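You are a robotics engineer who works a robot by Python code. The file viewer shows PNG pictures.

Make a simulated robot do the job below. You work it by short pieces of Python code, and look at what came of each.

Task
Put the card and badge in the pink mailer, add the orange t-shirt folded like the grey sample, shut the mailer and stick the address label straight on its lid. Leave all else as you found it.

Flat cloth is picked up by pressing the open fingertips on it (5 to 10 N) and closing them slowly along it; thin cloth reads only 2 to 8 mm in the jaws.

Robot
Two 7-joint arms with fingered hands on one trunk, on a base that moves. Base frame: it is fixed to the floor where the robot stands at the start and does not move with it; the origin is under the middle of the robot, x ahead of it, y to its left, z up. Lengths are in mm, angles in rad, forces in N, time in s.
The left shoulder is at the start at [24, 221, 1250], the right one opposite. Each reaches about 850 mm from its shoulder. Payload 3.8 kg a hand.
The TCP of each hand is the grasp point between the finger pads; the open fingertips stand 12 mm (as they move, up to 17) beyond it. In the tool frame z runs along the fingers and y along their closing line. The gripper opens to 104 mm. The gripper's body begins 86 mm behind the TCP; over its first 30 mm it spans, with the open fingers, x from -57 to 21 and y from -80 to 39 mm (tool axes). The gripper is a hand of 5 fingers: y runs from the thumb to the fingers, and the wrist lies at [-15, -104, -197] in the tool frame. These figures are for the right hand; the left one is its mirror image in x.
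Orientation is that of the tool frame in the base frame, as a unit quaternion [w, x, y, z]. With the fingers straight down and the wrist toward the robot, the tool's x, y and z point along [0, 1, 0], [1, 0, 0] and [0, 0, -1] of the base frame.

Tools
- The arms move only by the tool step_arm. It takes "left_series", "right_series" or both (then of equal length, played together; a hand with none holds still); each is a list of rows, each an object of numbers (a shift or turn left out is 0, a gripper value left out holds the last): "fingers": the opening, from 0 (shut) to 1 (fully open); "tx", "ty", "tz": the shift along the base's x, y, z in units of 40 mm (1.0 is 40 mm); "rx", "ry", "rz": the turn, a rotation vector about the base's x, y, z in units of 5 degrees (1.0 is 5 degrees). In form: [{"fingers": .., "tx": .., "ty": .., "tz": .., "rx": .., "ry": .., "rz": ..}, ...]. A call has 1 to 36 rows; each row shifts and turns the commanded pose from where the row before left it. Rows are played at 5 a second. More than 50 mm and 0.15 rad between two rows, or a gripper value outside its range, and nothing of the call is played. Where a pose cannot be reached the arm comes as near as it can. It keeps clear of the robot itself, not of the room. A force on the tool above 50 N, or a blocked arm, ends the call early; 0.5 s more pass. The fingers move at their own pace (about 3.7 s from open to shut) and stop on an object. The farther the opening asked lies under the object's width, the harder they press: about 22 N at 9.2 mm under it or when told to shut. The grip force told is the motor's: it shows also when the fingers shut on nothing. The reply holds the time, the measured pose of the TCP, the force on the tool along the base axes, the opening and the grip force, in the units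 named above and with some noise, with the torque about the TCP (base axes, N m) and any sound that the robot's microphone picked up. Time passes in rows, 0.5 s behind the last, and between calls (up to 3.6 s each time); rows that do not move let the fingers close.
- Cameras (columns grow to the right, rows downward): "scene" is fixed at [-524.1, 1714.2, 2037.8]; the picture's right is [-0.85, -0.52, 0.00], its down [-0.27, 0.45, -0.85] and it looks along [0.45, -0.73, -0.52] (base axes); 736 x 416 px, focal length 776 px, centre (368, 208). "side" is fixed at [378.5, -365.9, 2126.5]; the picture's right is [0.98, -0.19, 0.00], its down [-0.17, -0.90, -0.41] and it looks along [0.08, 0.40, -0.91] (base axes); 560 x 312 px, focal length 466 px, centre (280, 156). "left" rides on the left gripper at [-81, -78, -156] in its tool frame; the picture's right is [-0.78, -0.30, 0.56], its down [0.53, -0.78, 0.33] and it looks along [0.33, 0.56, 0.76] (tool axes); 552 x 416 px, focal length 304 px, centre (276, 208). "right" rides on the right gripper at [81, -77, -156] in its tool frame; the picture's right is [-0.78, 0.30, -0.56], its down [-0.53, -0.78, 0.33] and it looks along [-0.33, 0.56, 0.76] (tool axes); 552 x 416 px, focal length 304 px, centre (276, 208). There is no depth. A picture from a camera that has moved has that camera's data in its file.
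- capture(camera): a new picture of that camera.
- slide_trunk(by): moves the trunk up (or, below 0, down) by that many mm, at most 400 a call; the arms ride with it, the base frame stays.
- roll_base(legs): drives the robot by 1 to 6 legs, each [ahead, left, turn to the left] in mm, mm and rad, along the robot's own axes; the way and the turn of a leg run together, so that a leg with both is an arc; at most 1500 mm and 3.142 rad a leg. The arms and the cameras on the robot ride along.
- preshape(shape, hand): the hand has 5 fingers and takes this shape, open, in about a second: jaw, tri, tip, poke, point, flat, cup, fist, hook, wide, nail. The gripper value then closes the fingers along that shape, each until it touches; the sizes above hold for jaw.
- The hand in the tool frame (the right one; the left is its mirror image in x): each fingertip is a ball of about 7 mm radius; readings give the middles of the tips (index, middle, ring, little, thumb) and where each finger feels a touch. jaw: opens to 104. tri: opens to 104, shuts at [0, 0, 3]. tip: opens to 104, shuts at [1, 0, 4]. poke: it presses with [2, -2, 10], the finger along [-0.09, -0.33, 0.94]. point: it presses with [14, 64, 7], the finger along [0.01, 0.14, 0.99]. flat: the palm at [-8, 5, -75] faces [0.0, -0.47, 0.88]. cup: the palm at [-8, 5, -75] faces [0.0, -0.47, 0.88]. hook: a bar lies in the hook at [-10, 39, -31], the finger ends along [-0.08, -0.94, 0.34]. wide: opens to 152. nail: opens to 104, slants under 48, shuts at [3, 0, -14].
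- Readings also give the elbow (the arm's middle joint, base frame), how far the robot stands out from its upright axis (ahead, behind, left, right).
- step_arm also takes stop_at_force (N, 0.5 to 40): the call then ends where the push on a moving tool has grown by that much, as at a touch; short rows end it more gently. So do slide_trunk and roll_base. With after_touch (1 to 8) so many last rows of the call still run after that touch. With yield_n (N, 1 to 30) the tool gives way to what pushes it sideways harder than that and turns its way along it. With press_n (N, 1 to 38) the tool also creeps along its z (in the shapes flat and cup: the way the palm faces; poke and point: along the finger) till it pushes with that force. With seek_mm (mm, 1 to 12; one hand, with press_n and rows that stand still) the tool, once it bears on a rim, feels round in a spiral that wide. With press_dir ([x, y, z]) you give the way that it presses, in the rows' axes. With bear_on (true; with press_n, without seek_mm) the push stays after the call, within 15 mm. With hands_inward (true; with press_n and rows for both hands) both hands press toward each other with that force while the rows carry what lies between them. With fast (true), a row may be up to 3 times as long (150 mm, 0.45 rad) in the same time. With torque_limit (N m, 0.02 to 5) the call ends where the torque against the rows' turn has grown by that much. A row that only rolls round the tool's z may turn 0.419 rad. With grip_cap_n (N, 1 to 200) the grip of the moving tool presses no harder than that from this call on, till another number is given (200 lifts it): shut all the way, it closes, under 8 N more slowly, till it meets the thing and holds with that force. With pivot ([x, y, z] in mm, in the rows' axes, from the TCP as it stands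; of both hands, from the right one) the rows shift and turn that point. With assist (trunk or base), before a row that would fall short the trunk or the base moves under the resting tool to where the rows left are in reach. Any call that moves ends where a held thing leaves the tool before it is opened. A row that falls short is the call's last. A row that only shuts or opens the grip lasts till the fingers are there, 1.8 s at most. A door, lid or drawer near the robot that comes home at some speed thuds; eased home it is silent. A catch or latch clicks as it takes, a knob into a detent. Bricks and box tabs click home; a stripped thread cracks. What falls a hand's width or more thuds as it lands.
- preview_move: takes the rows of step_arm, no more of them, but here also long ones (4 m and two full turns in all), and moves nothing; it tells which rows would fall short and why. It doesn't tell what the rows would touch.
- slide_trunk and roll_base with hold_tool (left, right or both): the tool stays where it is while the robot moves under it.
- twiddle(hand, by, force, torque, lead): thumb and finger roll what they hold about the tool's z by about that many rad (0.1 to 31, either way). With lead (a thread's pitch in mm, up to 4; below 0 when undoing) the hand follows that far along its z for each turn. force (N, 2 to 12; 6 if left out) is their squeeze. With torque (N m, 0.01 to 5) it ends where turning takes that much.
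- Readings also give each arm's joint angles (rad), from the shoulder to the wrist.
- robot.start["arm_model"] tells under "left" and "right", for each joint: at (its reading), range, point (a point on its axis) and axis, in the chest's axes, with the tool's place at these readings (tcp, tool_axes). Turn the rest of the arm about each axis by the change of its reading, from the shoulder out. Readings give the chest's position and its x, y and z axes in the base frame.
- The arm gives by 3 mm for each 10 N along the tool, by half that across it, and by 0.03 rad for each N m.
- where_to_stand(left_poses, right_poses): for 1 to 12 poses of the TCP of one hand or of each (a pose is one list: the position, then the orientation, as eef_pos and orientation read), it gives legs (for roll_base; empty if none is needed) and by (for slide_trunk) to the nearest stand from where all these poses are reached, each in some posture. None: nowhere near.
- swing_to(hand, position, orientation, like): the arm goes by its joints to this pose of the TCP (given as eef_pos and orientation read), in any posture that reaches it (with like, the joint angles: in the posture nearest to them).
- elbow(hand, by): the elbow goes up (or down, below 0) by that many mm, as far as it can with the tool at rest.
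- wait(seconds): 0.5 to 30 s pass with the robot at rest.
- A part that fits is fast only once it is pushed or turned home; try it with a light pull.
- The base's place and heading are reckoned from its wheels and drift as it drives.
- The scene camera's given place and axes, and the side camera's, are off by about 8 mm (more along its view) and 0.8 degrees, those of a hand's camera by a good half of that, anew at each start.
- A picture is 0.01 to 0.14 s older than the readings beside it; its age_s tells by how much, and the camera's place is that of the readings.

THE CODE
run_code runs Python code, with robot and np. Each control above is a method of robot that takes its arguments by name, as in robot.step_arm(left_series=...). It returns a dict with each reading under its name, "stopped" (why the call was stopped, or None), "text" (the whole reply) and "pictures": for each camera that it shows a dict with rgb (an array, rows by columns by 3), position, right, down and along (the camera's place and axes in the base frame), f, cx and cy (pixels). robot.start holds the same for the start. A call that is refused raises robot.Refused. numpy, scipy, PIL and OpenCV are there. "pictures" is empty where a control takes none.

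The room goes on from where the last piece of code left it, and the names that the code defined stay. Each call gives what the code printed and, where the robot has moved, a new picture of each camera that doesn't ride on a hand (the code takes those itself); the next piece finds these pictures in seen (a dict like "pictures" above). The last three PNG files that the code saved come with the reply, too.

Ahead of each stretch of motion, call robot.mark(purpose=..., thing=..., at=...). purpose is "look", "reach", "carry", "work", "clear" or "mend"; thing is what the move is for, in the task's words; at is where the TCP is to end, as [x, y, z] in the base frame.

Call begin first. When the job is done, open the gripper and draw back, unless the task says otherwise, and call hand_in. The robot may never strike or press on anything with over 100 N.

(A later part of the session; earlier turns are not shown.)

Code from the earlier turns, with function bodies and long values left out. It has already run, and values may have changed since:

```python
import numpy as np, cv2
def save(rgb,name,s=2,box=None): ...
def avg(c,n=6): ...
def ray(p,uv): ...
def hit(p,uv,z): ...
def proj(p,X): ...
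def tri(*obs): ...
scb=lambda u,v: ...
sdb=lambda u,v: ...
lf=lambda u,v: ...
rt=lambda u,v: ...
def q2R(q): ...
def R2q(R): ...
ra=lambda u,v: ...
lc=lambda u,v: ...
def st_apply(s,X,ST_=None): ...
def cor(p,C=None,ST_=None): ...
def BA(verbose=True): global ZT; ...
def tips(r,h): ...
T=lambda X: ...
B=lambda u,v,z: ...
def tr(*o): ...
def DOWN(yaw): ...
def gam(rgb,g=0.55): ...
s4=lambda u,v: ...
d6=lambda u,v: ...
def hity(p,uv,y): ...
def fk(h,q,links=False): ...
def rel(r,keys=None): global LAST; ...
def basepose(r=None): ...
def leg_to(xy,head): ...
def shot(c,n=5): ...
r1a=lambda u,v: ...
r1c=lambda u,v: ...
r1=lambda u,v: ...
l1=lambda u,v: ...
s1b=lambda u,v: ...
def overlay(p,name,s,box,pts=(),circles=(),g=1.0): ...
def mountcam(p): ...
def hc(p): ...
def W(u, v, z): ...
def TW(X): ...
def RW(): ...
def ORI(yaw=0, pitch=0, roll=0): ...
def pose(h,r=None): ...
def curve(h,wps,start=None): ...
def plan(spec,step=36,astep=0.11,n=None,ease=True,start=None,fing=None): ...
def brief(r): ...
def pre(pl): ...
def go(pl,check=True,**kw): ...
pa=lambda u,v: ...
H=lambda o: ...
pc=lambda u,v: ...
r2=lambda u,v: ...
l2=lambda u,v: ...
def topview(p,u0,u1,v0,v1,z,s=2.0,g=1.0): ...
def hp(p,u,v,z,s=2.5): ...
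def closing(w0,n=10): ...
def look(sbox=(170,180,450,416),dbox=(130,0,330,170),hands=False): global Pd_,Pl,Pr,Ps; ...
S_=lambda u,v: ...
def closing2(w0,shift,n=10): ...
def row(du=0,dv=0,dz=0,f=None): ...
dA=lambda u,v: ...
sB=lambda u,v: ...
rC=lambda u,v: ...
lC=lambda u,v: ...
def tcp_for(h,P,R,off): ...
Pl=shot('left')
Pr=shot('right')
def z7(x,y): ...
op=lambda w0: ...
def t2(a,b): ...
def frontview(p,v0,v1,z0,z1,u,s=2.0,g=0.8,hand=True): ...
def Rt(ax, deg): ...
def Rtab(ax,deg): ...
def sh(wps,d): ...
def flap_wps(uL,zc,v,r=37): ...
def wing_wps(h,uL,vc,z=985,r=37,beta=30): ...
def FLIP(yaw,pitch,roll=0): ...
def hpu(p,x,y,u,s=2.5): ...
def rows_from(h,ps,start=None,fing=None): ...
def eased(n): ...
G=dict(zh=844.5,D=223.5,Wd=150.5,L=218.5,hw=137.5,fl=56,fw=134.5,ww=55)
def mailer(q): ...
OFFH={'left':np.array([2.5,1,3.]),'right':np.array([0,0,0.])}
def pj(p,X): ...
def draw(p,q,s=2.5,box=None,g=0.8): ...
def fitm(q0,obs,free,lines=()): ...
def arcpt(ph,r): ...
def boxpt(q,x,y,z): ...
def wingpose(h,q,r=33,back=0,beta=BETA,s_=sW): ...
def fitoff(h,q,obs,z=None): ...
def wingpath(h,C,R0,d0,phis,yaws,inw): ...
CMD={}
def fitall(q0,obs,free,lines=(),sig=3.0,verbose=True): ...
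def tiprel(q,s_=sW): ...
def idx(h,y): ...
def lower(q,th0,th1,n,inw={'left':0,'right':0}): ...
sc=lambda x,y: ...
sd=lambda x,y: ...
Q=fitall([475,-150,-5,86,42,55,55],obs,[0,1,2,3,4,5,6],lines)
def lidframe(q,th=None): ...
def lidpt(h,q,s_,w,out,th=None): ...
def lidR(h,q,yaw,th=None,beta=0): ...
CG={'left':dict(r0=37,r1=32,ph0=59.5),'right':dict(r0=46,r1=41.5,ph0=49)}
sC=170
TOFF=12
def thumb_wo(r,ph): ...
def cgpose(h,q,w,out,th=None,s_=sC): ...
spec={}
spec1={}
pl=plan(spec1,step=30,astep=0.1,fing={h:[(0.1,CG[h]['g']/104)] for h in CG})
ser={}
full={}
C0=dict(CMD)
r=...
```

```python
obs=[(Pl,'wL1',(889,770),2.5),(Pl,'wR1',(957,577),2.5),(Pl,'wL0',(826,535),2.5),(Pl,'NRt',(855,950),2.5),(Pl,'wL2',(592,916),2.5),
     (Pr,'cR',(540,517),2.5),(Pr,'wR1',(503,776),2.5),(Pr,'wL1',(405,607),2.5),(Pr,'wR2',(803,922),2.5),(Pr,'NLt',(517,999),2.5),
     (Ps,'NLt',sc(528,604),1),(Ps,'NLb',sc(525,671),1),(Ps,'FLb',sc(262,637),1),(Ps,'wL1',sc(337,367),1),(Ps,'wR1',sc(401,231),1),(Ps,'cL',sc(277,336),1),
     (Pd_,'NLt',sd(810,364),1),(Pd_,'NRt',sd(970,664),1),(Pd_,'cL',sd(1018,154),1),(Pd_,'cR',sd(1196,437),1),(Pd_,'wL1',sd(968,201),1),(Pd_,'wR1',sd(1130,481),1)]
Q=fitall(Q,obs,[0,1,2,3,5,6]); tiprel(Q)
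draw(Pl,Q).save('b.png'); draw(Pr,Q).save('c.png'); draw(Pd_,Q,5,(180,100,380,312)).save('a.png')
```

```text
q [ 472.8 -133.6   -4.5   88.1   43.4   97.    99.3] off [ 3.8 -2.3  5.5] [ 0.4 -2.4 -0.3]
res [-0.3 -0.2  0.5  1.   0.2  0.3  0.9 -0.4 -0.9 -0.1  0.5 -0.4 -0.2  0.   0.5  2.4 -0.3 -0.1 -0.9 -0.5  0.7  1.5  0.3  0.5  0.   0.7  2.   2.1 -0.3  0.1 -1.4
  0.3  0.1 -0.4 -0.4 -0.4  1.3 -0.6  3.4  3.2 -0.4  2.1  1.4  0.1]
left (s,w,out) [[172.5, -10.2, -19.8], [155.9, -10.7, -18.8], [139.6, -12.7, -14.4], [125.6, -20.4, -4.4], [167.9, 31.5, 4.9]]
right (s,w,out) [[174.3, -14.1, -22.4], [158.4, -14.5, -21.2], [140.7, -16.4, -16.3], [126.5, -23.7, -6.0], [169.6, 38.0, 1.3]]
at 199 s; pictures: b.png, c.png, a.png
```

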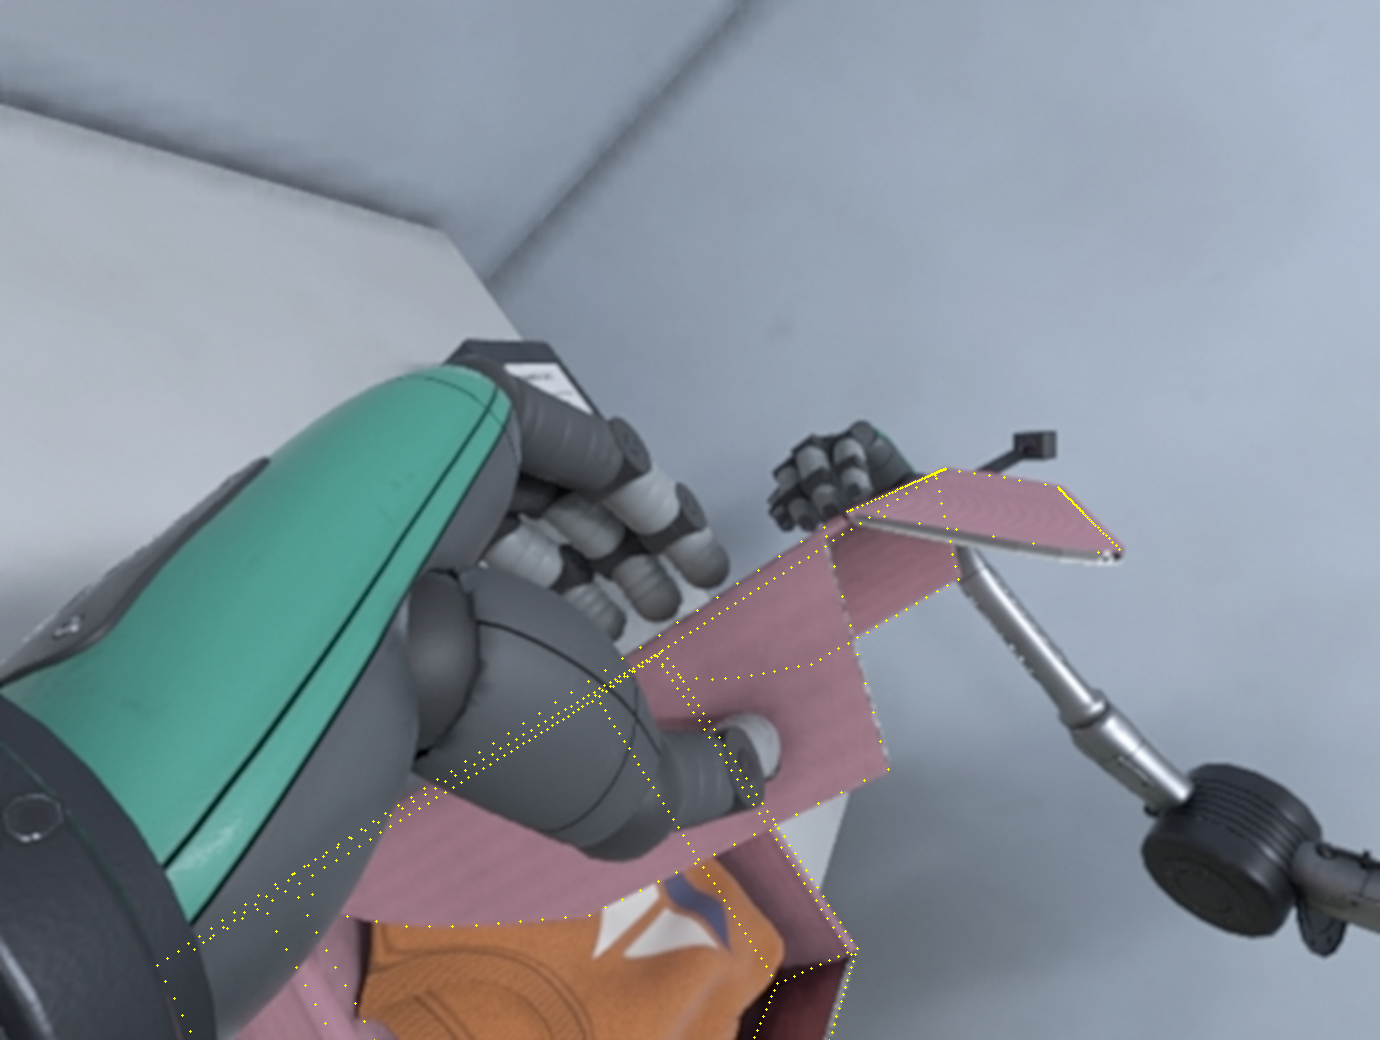

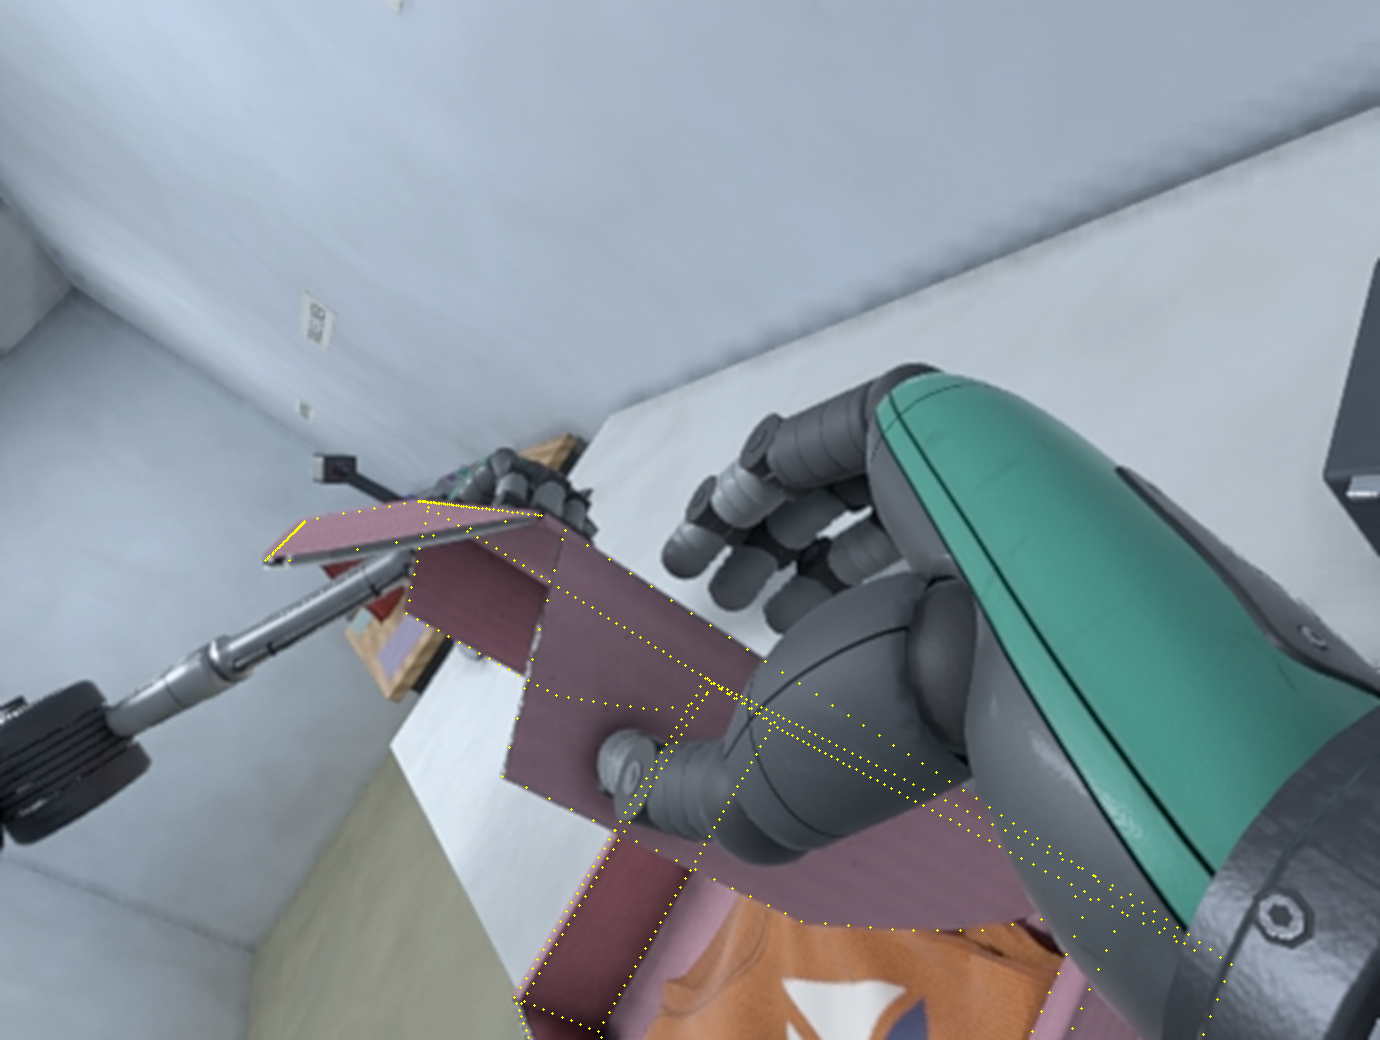

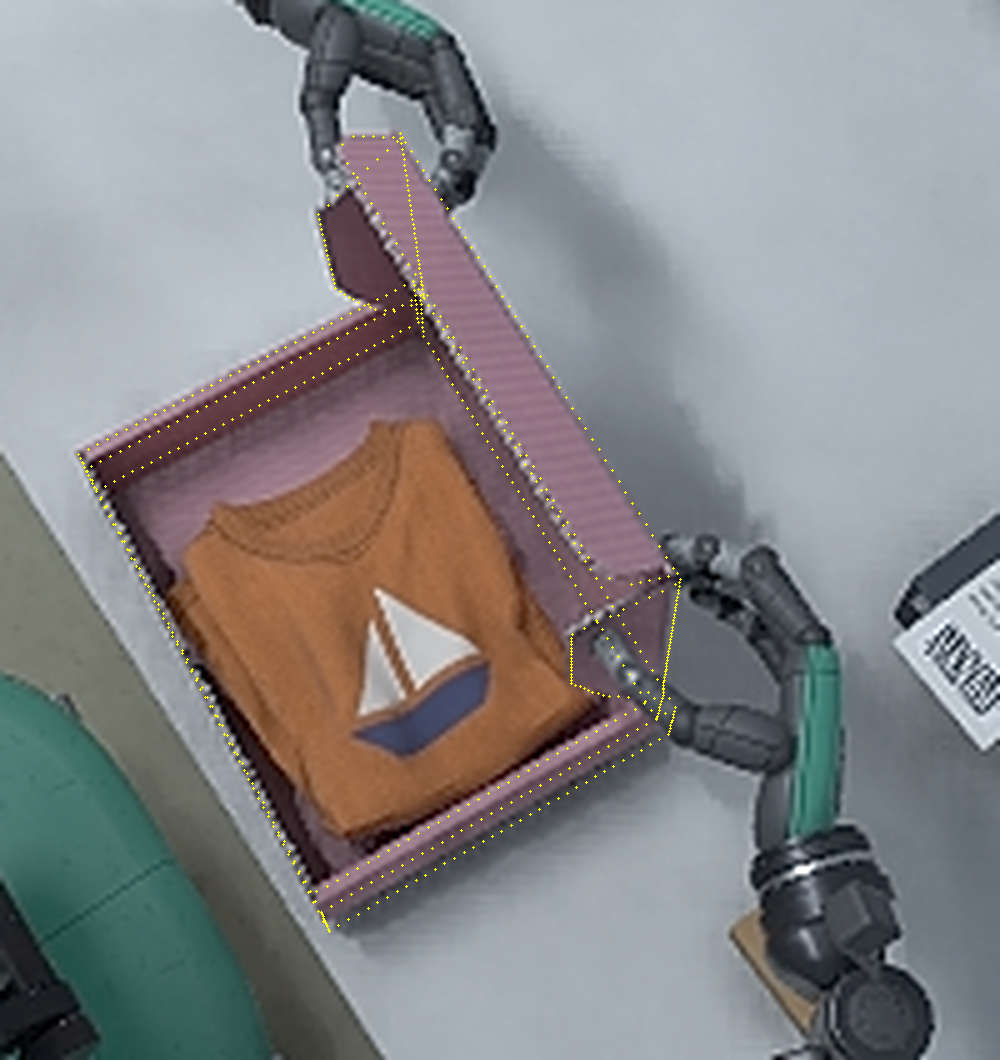

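```python
def swing(q,dth,n,cmd=None,ease=True):
    cmd=cmd or CMD; ser={}; end={}; ax=Rtab([0,0,1],q[2])@[0,1,0]
    for h in cmd:
        p0,R0=cmd[h]; Hn=boxpt(q,0,0,G['zh'])+OFFH[h]; I0=TW(p0)
        ps=[(W(*(Hn+Rtab(ax,dth*f)@(I0-Hn))),Rt(ax,dth*f)@R0) for f in (eased(n) if ease else np.arange(1,n+1)/n)]
        ser[h+'_series']=rows_from(h,ps,start=cmd[h]); end[h]=ps[-1]
    return ser,end
ser,end=swing(Q,-25,7)
robot.mark(purpose='work',thing='mailer lid',at=end['left'][0].tolist())
r=go(ser)
if r is not None: CMD.update(end)
look(sbox=(280,60,500,290),dbox=(170,80,400,312),hands=True)
Q[3]=64; draw(Pl,Q).save('b.png'); draw(Pr,Q).save('c.png')
```

```text
PREVIEW every row is in reach
t 201.4 stopped=None
 left tcp(table) [403.9   3.  996.2] F [-0.1  2.   1.1] grip 34.6/0.0N elbow [ 154.  355. 1129.] q [0.99, 0.86, -1.42, 1.36, -0.04, 1.02, 2.17]
 right tcp(table) [ 377.9 -259.8  992. ] F [-0.2 -2.2  1.6] grip 42.3/0.1N elbow [  21. -462. 1017.] q [0.1, 0.64, -0.05, 1.49, 2.29, -1.27, -0.53]
  | left_touch: [[-6.0, 19.1, 7.1], -, -, -, [0.4, -21.1, 8.6]]
  | right_touch: [-, -, -, -, [0.9, -26.0, 8.4]]
  | left joints allow a turn about the tool's z of: [1.047, -0.698]
  | right joints allow a turn about the tool's z of: [3.142, -1.047]
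at 201 s; pictures: scene, side, a.png, b.png, c.png
```

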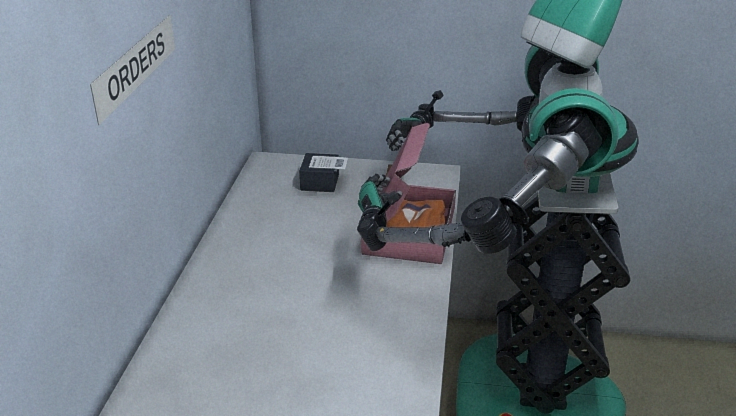

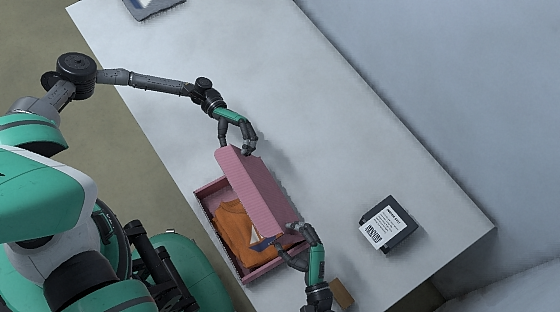

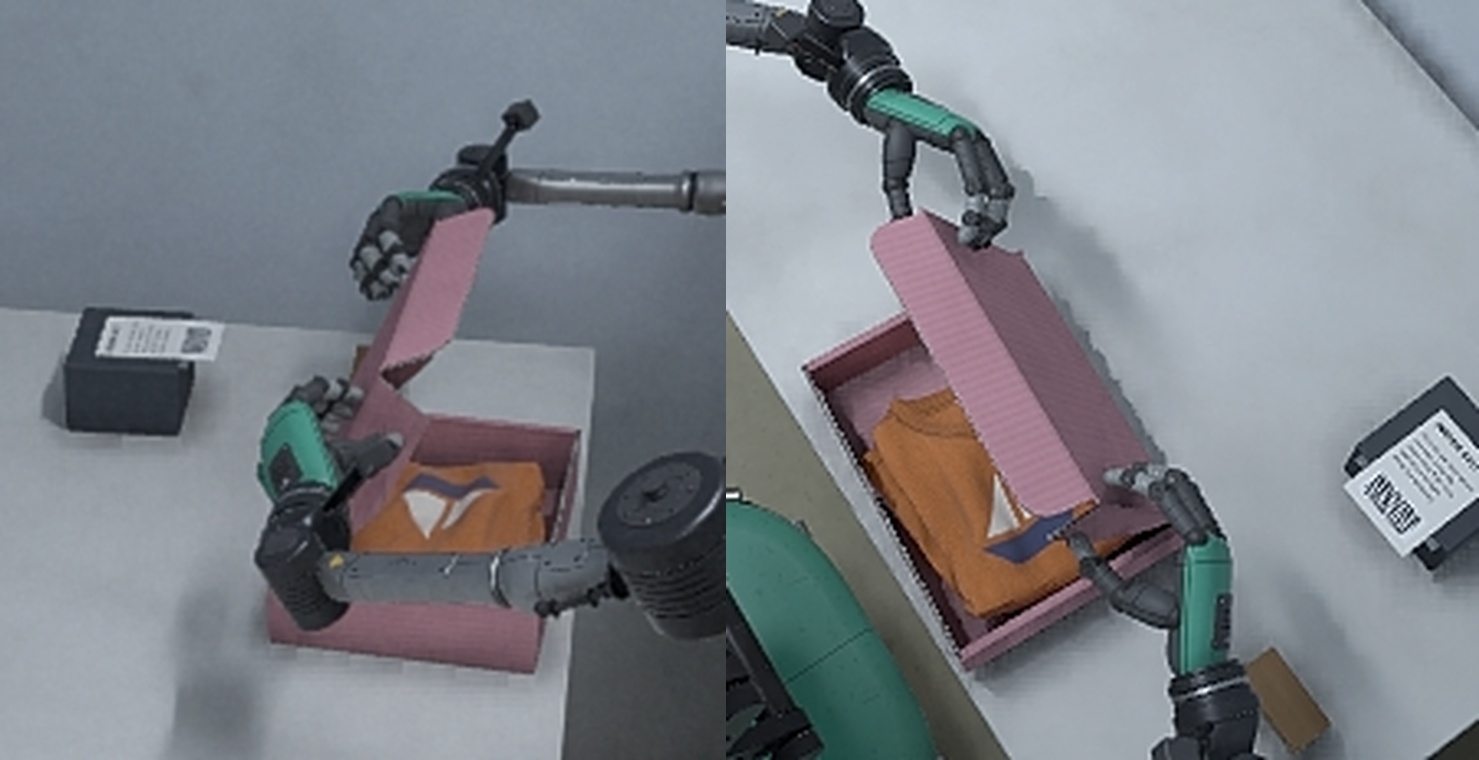

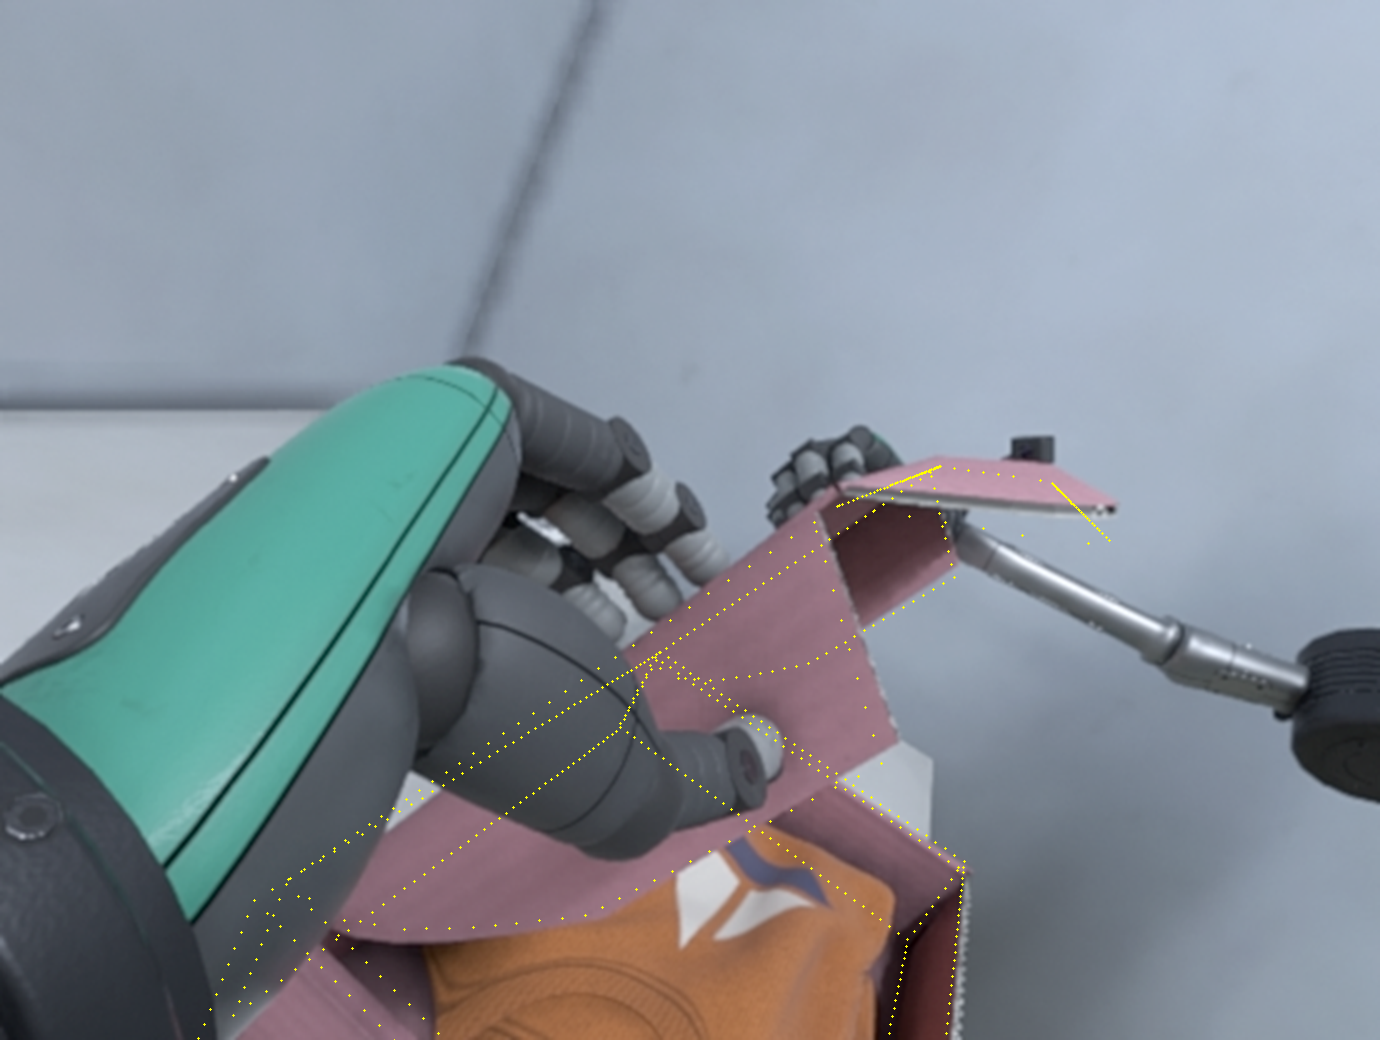

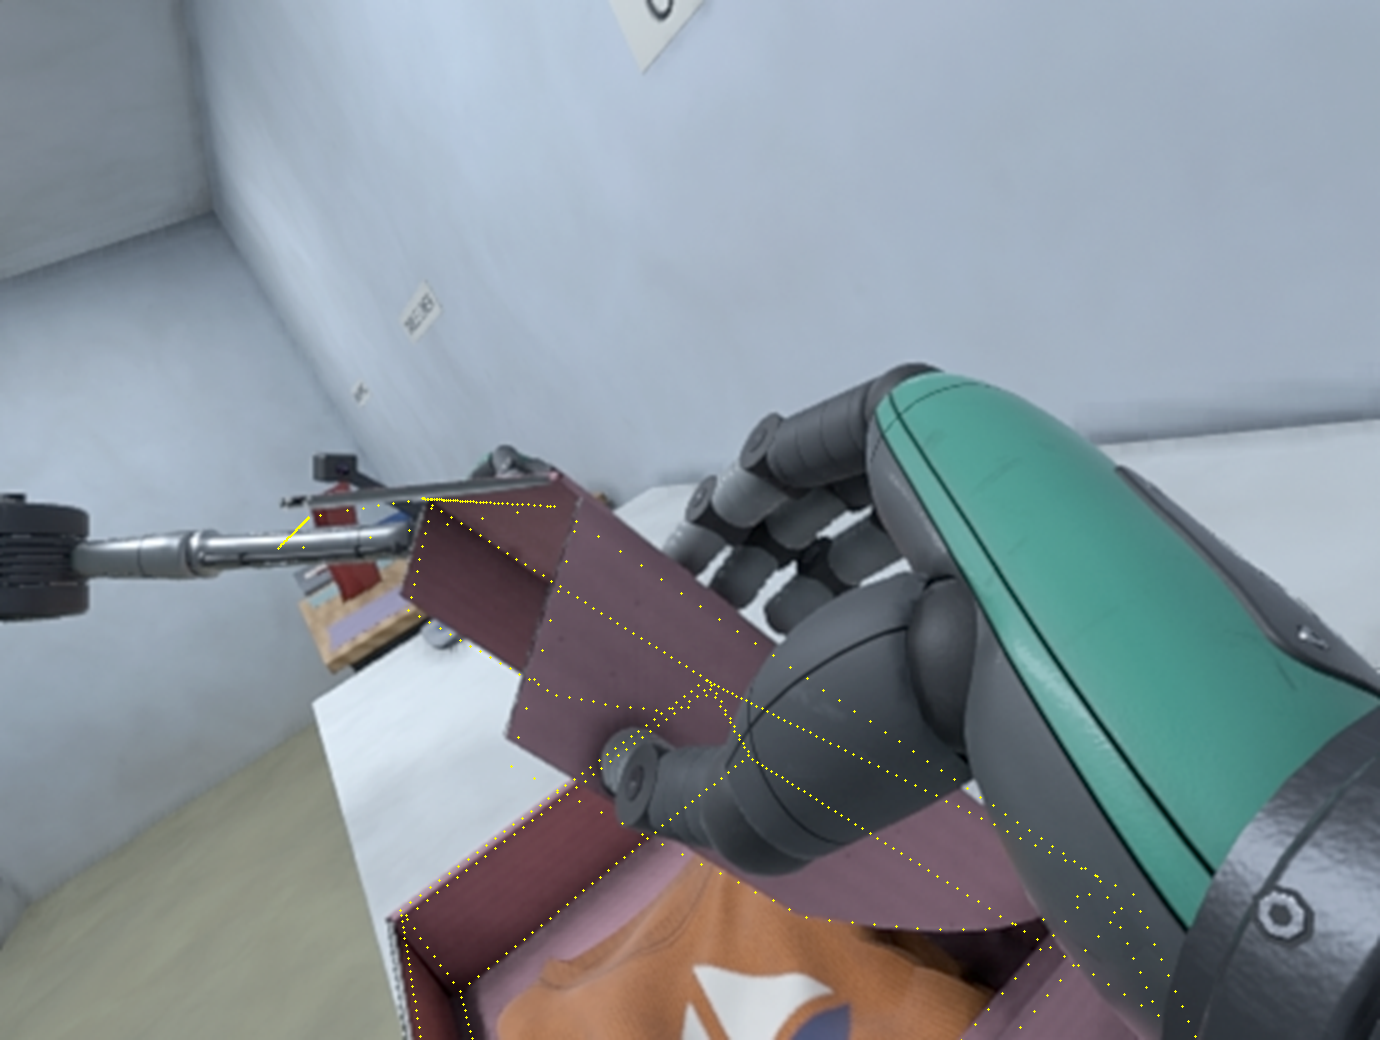

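```python
obs=[(Pl,'wL1',(900,741),2.5),(Pl,'wR1',(955,562),2.5),(Pl,'wL0',(819,512),2.5),(Pl,'NRt',(972,872),2.5),(Pl,'wL2',(603,915),2.5),
     (Pr,'cR',(553,477),2.5),(Pr,'wR1',(507,738),2.5),(Pr,'wL1',(402,596),2.5),(Pr,'wR2',(803,917),2.5),(Pr,'NLt',(388,918),2.5),
     (Ps,'NRt',sc(581,431),1),(Ps,'NLb',sc(535,674),1),(Ps,'FLb',sc(270,640),1),(Ps,'cL',sc(382,374),1),(Ps,'cR',sc(436,221),1),
     (Pd_,'NLt',sd(803,368),1),(Pd_,'NRt',sd(964,666),1),(Pd_,'cL',sd(922,211),1),(Pd_,'cR',sd(1099,501),1)]
Q[3]=68; Q=fitall(Q,obs,[0,1,2,3,5,6]); tiprel(Q)
P=mailer(Q); print({k:P[k].round().tolist() for k in('NLb','NRb','FLb','FRb')})
draw(Pl,Q,5,(80,260,330,416),0.6).save('b.png'); draw(Pr,Q,5,(250,260,500,416),0.6).save('c.png'); draw(Pd_,Q,5,(180,100,380,312)).save('a.png')
```

```text
q [ 466.6 -128.7   -3.8   66.7   43.4  102.2   89.2] off [4.  0.4 6.1] [1.2 0.3 0.7]
res [-0.6  0.1  1.3  0.8 -0.2  0.2  0.  -0.8  0.3  0.   0.6 -0.7  0.4  1.2 -0.2  1.  -0.5 -0.1 -0.8 -1.2 -0.3 -2.2  0.3  0.2  0.4  1.2 -0.4 -1.8  0.  -0.4 -1.
 -0.8 -0.3 -0.8  0.2 -0.9  1.   1.3]
left (s,w,out) [[169.6, -6.7, -26.6], [153.1, -8.3, -25.7], [137.0, -11.4, -21.5], [123.3, -20.0, -11.6], [162.0, 35.4, -2.0]]
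right (s,w,out) [[173.3, -7.1, -16.1], [157.5, -8.5, -14.8], [140.0, -11.3, -9.7], [126.3, -19.3, 0.8], [165.7, 44.8, 8.3]]
{'NLb': [254.0, 36.0, 779.0], 'NRb': [234.0, -264.0, 779.0], 'FLb': [478.0, 21.0, 779.0], 'FRb': [458.0, -279.0, 779.0]}
at 201 s; pictures: b.png, c.png, a.png
```

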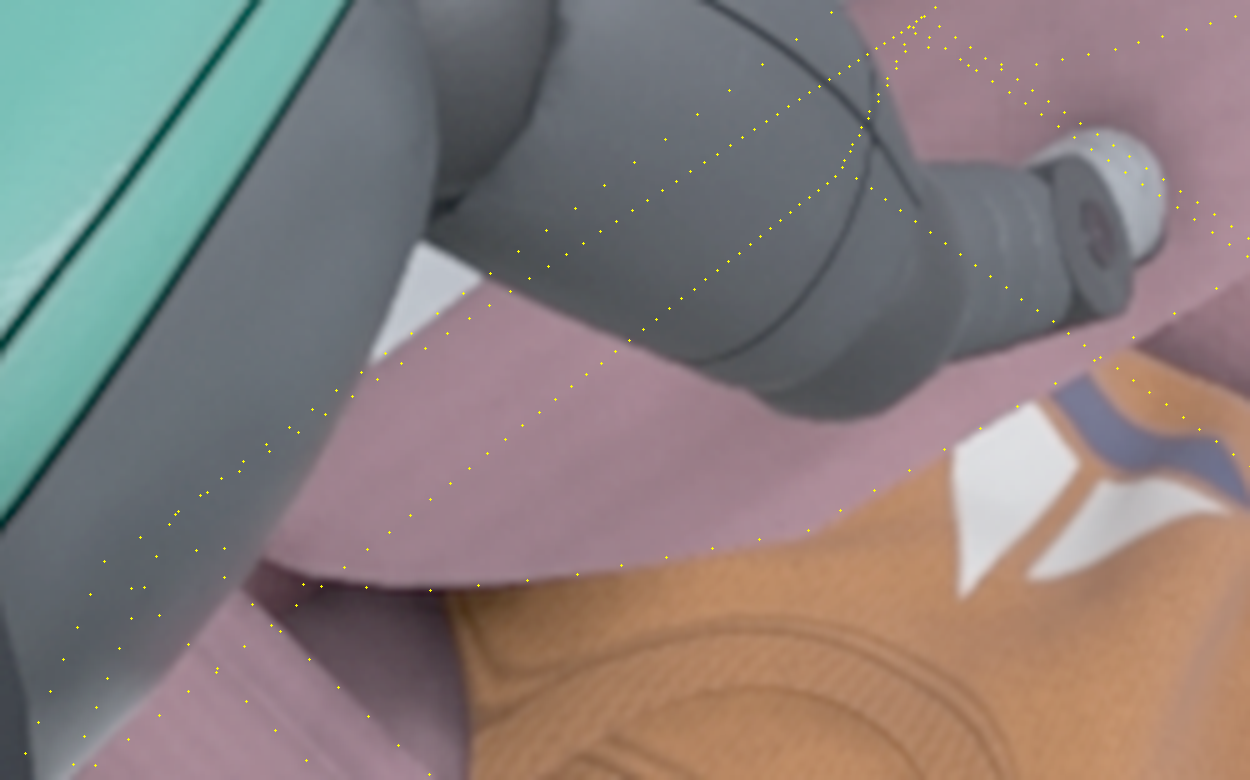

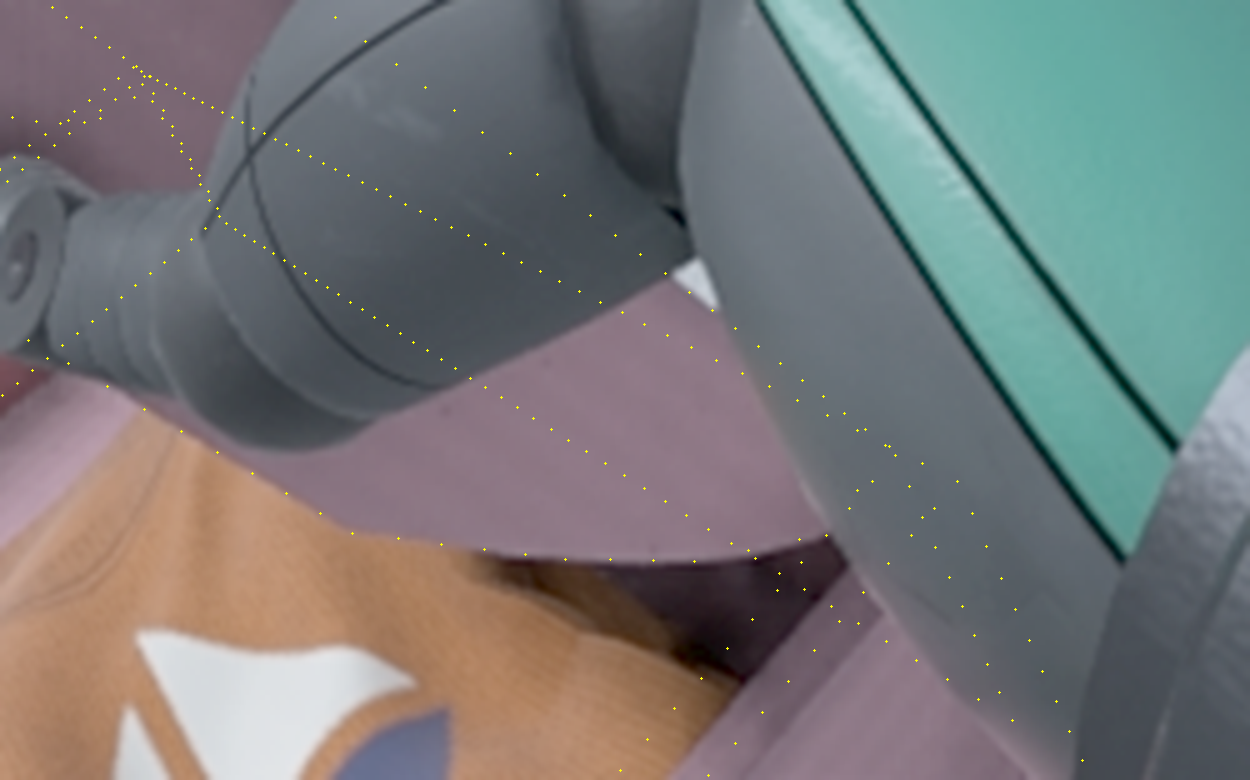

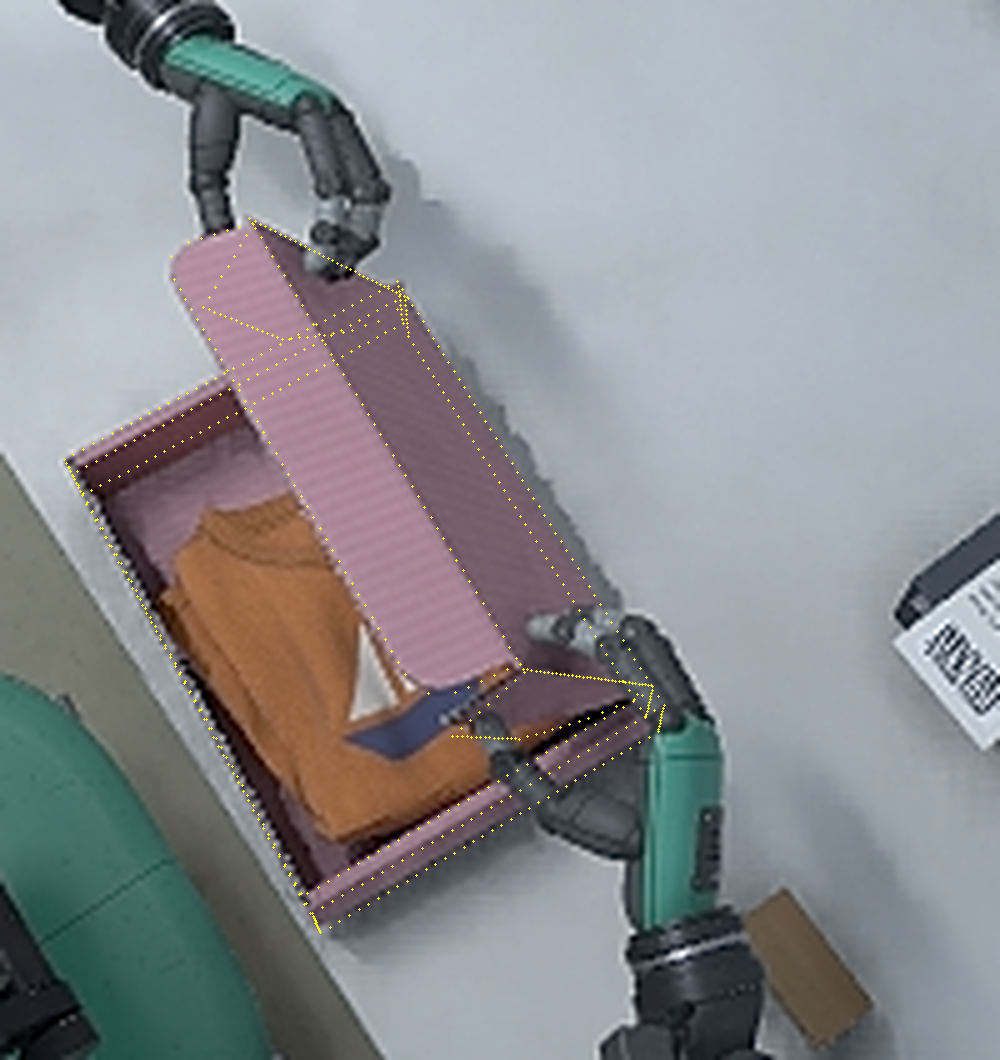

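```python
ax=Rtab([0,0,1],Q[2])@[0,1,0]; ser={}; end={}; n=12; fs=eased(n); SH=np.array([30,-18,0.])
for h in CMD:
    s=1 if h=='left' else -1; p0,R0=CMD[h]; Hn=boxpt(Q,0,0,G['zh'])+OFFH[h]; I0=TW(p0); ps=[]
    for k,f in enumerate(fs):
        g=np.clip((f-0.4)/0.6,0,1); g=g*g*(3-2*g); a=-42*(1-(1-f)**1.25)
        ps.append((W(*(Hn+Rtab(ax,a)@(I0-Hn)-s*ax*(2.5 if s<0 else 0.5)*min(1,5*f)+SH*g)),Rt(ax,a)@R0))
    ser[h+'_series']=rows_from(h,ps,start=CMD[h]); end[h]=ps[-1]
print([TW(end[h][0]) for h in end])
robot.mark(purpose='work',thing='mailer lid',at=end['left'][0].tolist())
r=go(ser)
if r is not None: CMD.update(end); Q[3]=25; Q[:2]+=SH[:2]
look(sbox=(280,60,500,290),dbox=(170,80,400,312),hands=True)
draw(Pl,Q).save('b.png'); draw(Pr,Q).save('c.png')
```

```text
[array([355.7, -11.2, 908.3]), array([ 331.1, -269.8,  900. ])]
PREVIEW every row is in reach
t 204.3 stopped=None
 left tcp(table) [355.1  -9.9 907.8] F [-0.   3.   0.9] grip 33.9/1.2N elbow [ 125.  341. 1078.] q [0.71, 0.79, -1.26, 1.31, -0.12, 1.13, 1.31]
 right tcp(table) [ 330.3 -269.8  900.7] F [-1.  -1.6  1.1] grip 41.6/0.8N elbow [  10. -420.  990.] q [0.05, 0.46, 0.05, 1.26, 2.25, -1.61, -1.45]
  | left_touch: [[-5.6, 18.1, 6.5], -, -, -, [-0.8, -22.3, 7.8]]
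  | right_touch: [[5.9, 22.2, 6.6], -, -, -, [0.4, -25.3, 8.0]]
  | left joints allow a turn about the tool's z of: [4.712, -1.92]
  | right joints allow a turn about the tool's z of: [4.363, -1.396]
at 204 s; pictures: scene, side, a.png, b.png, c.png
```

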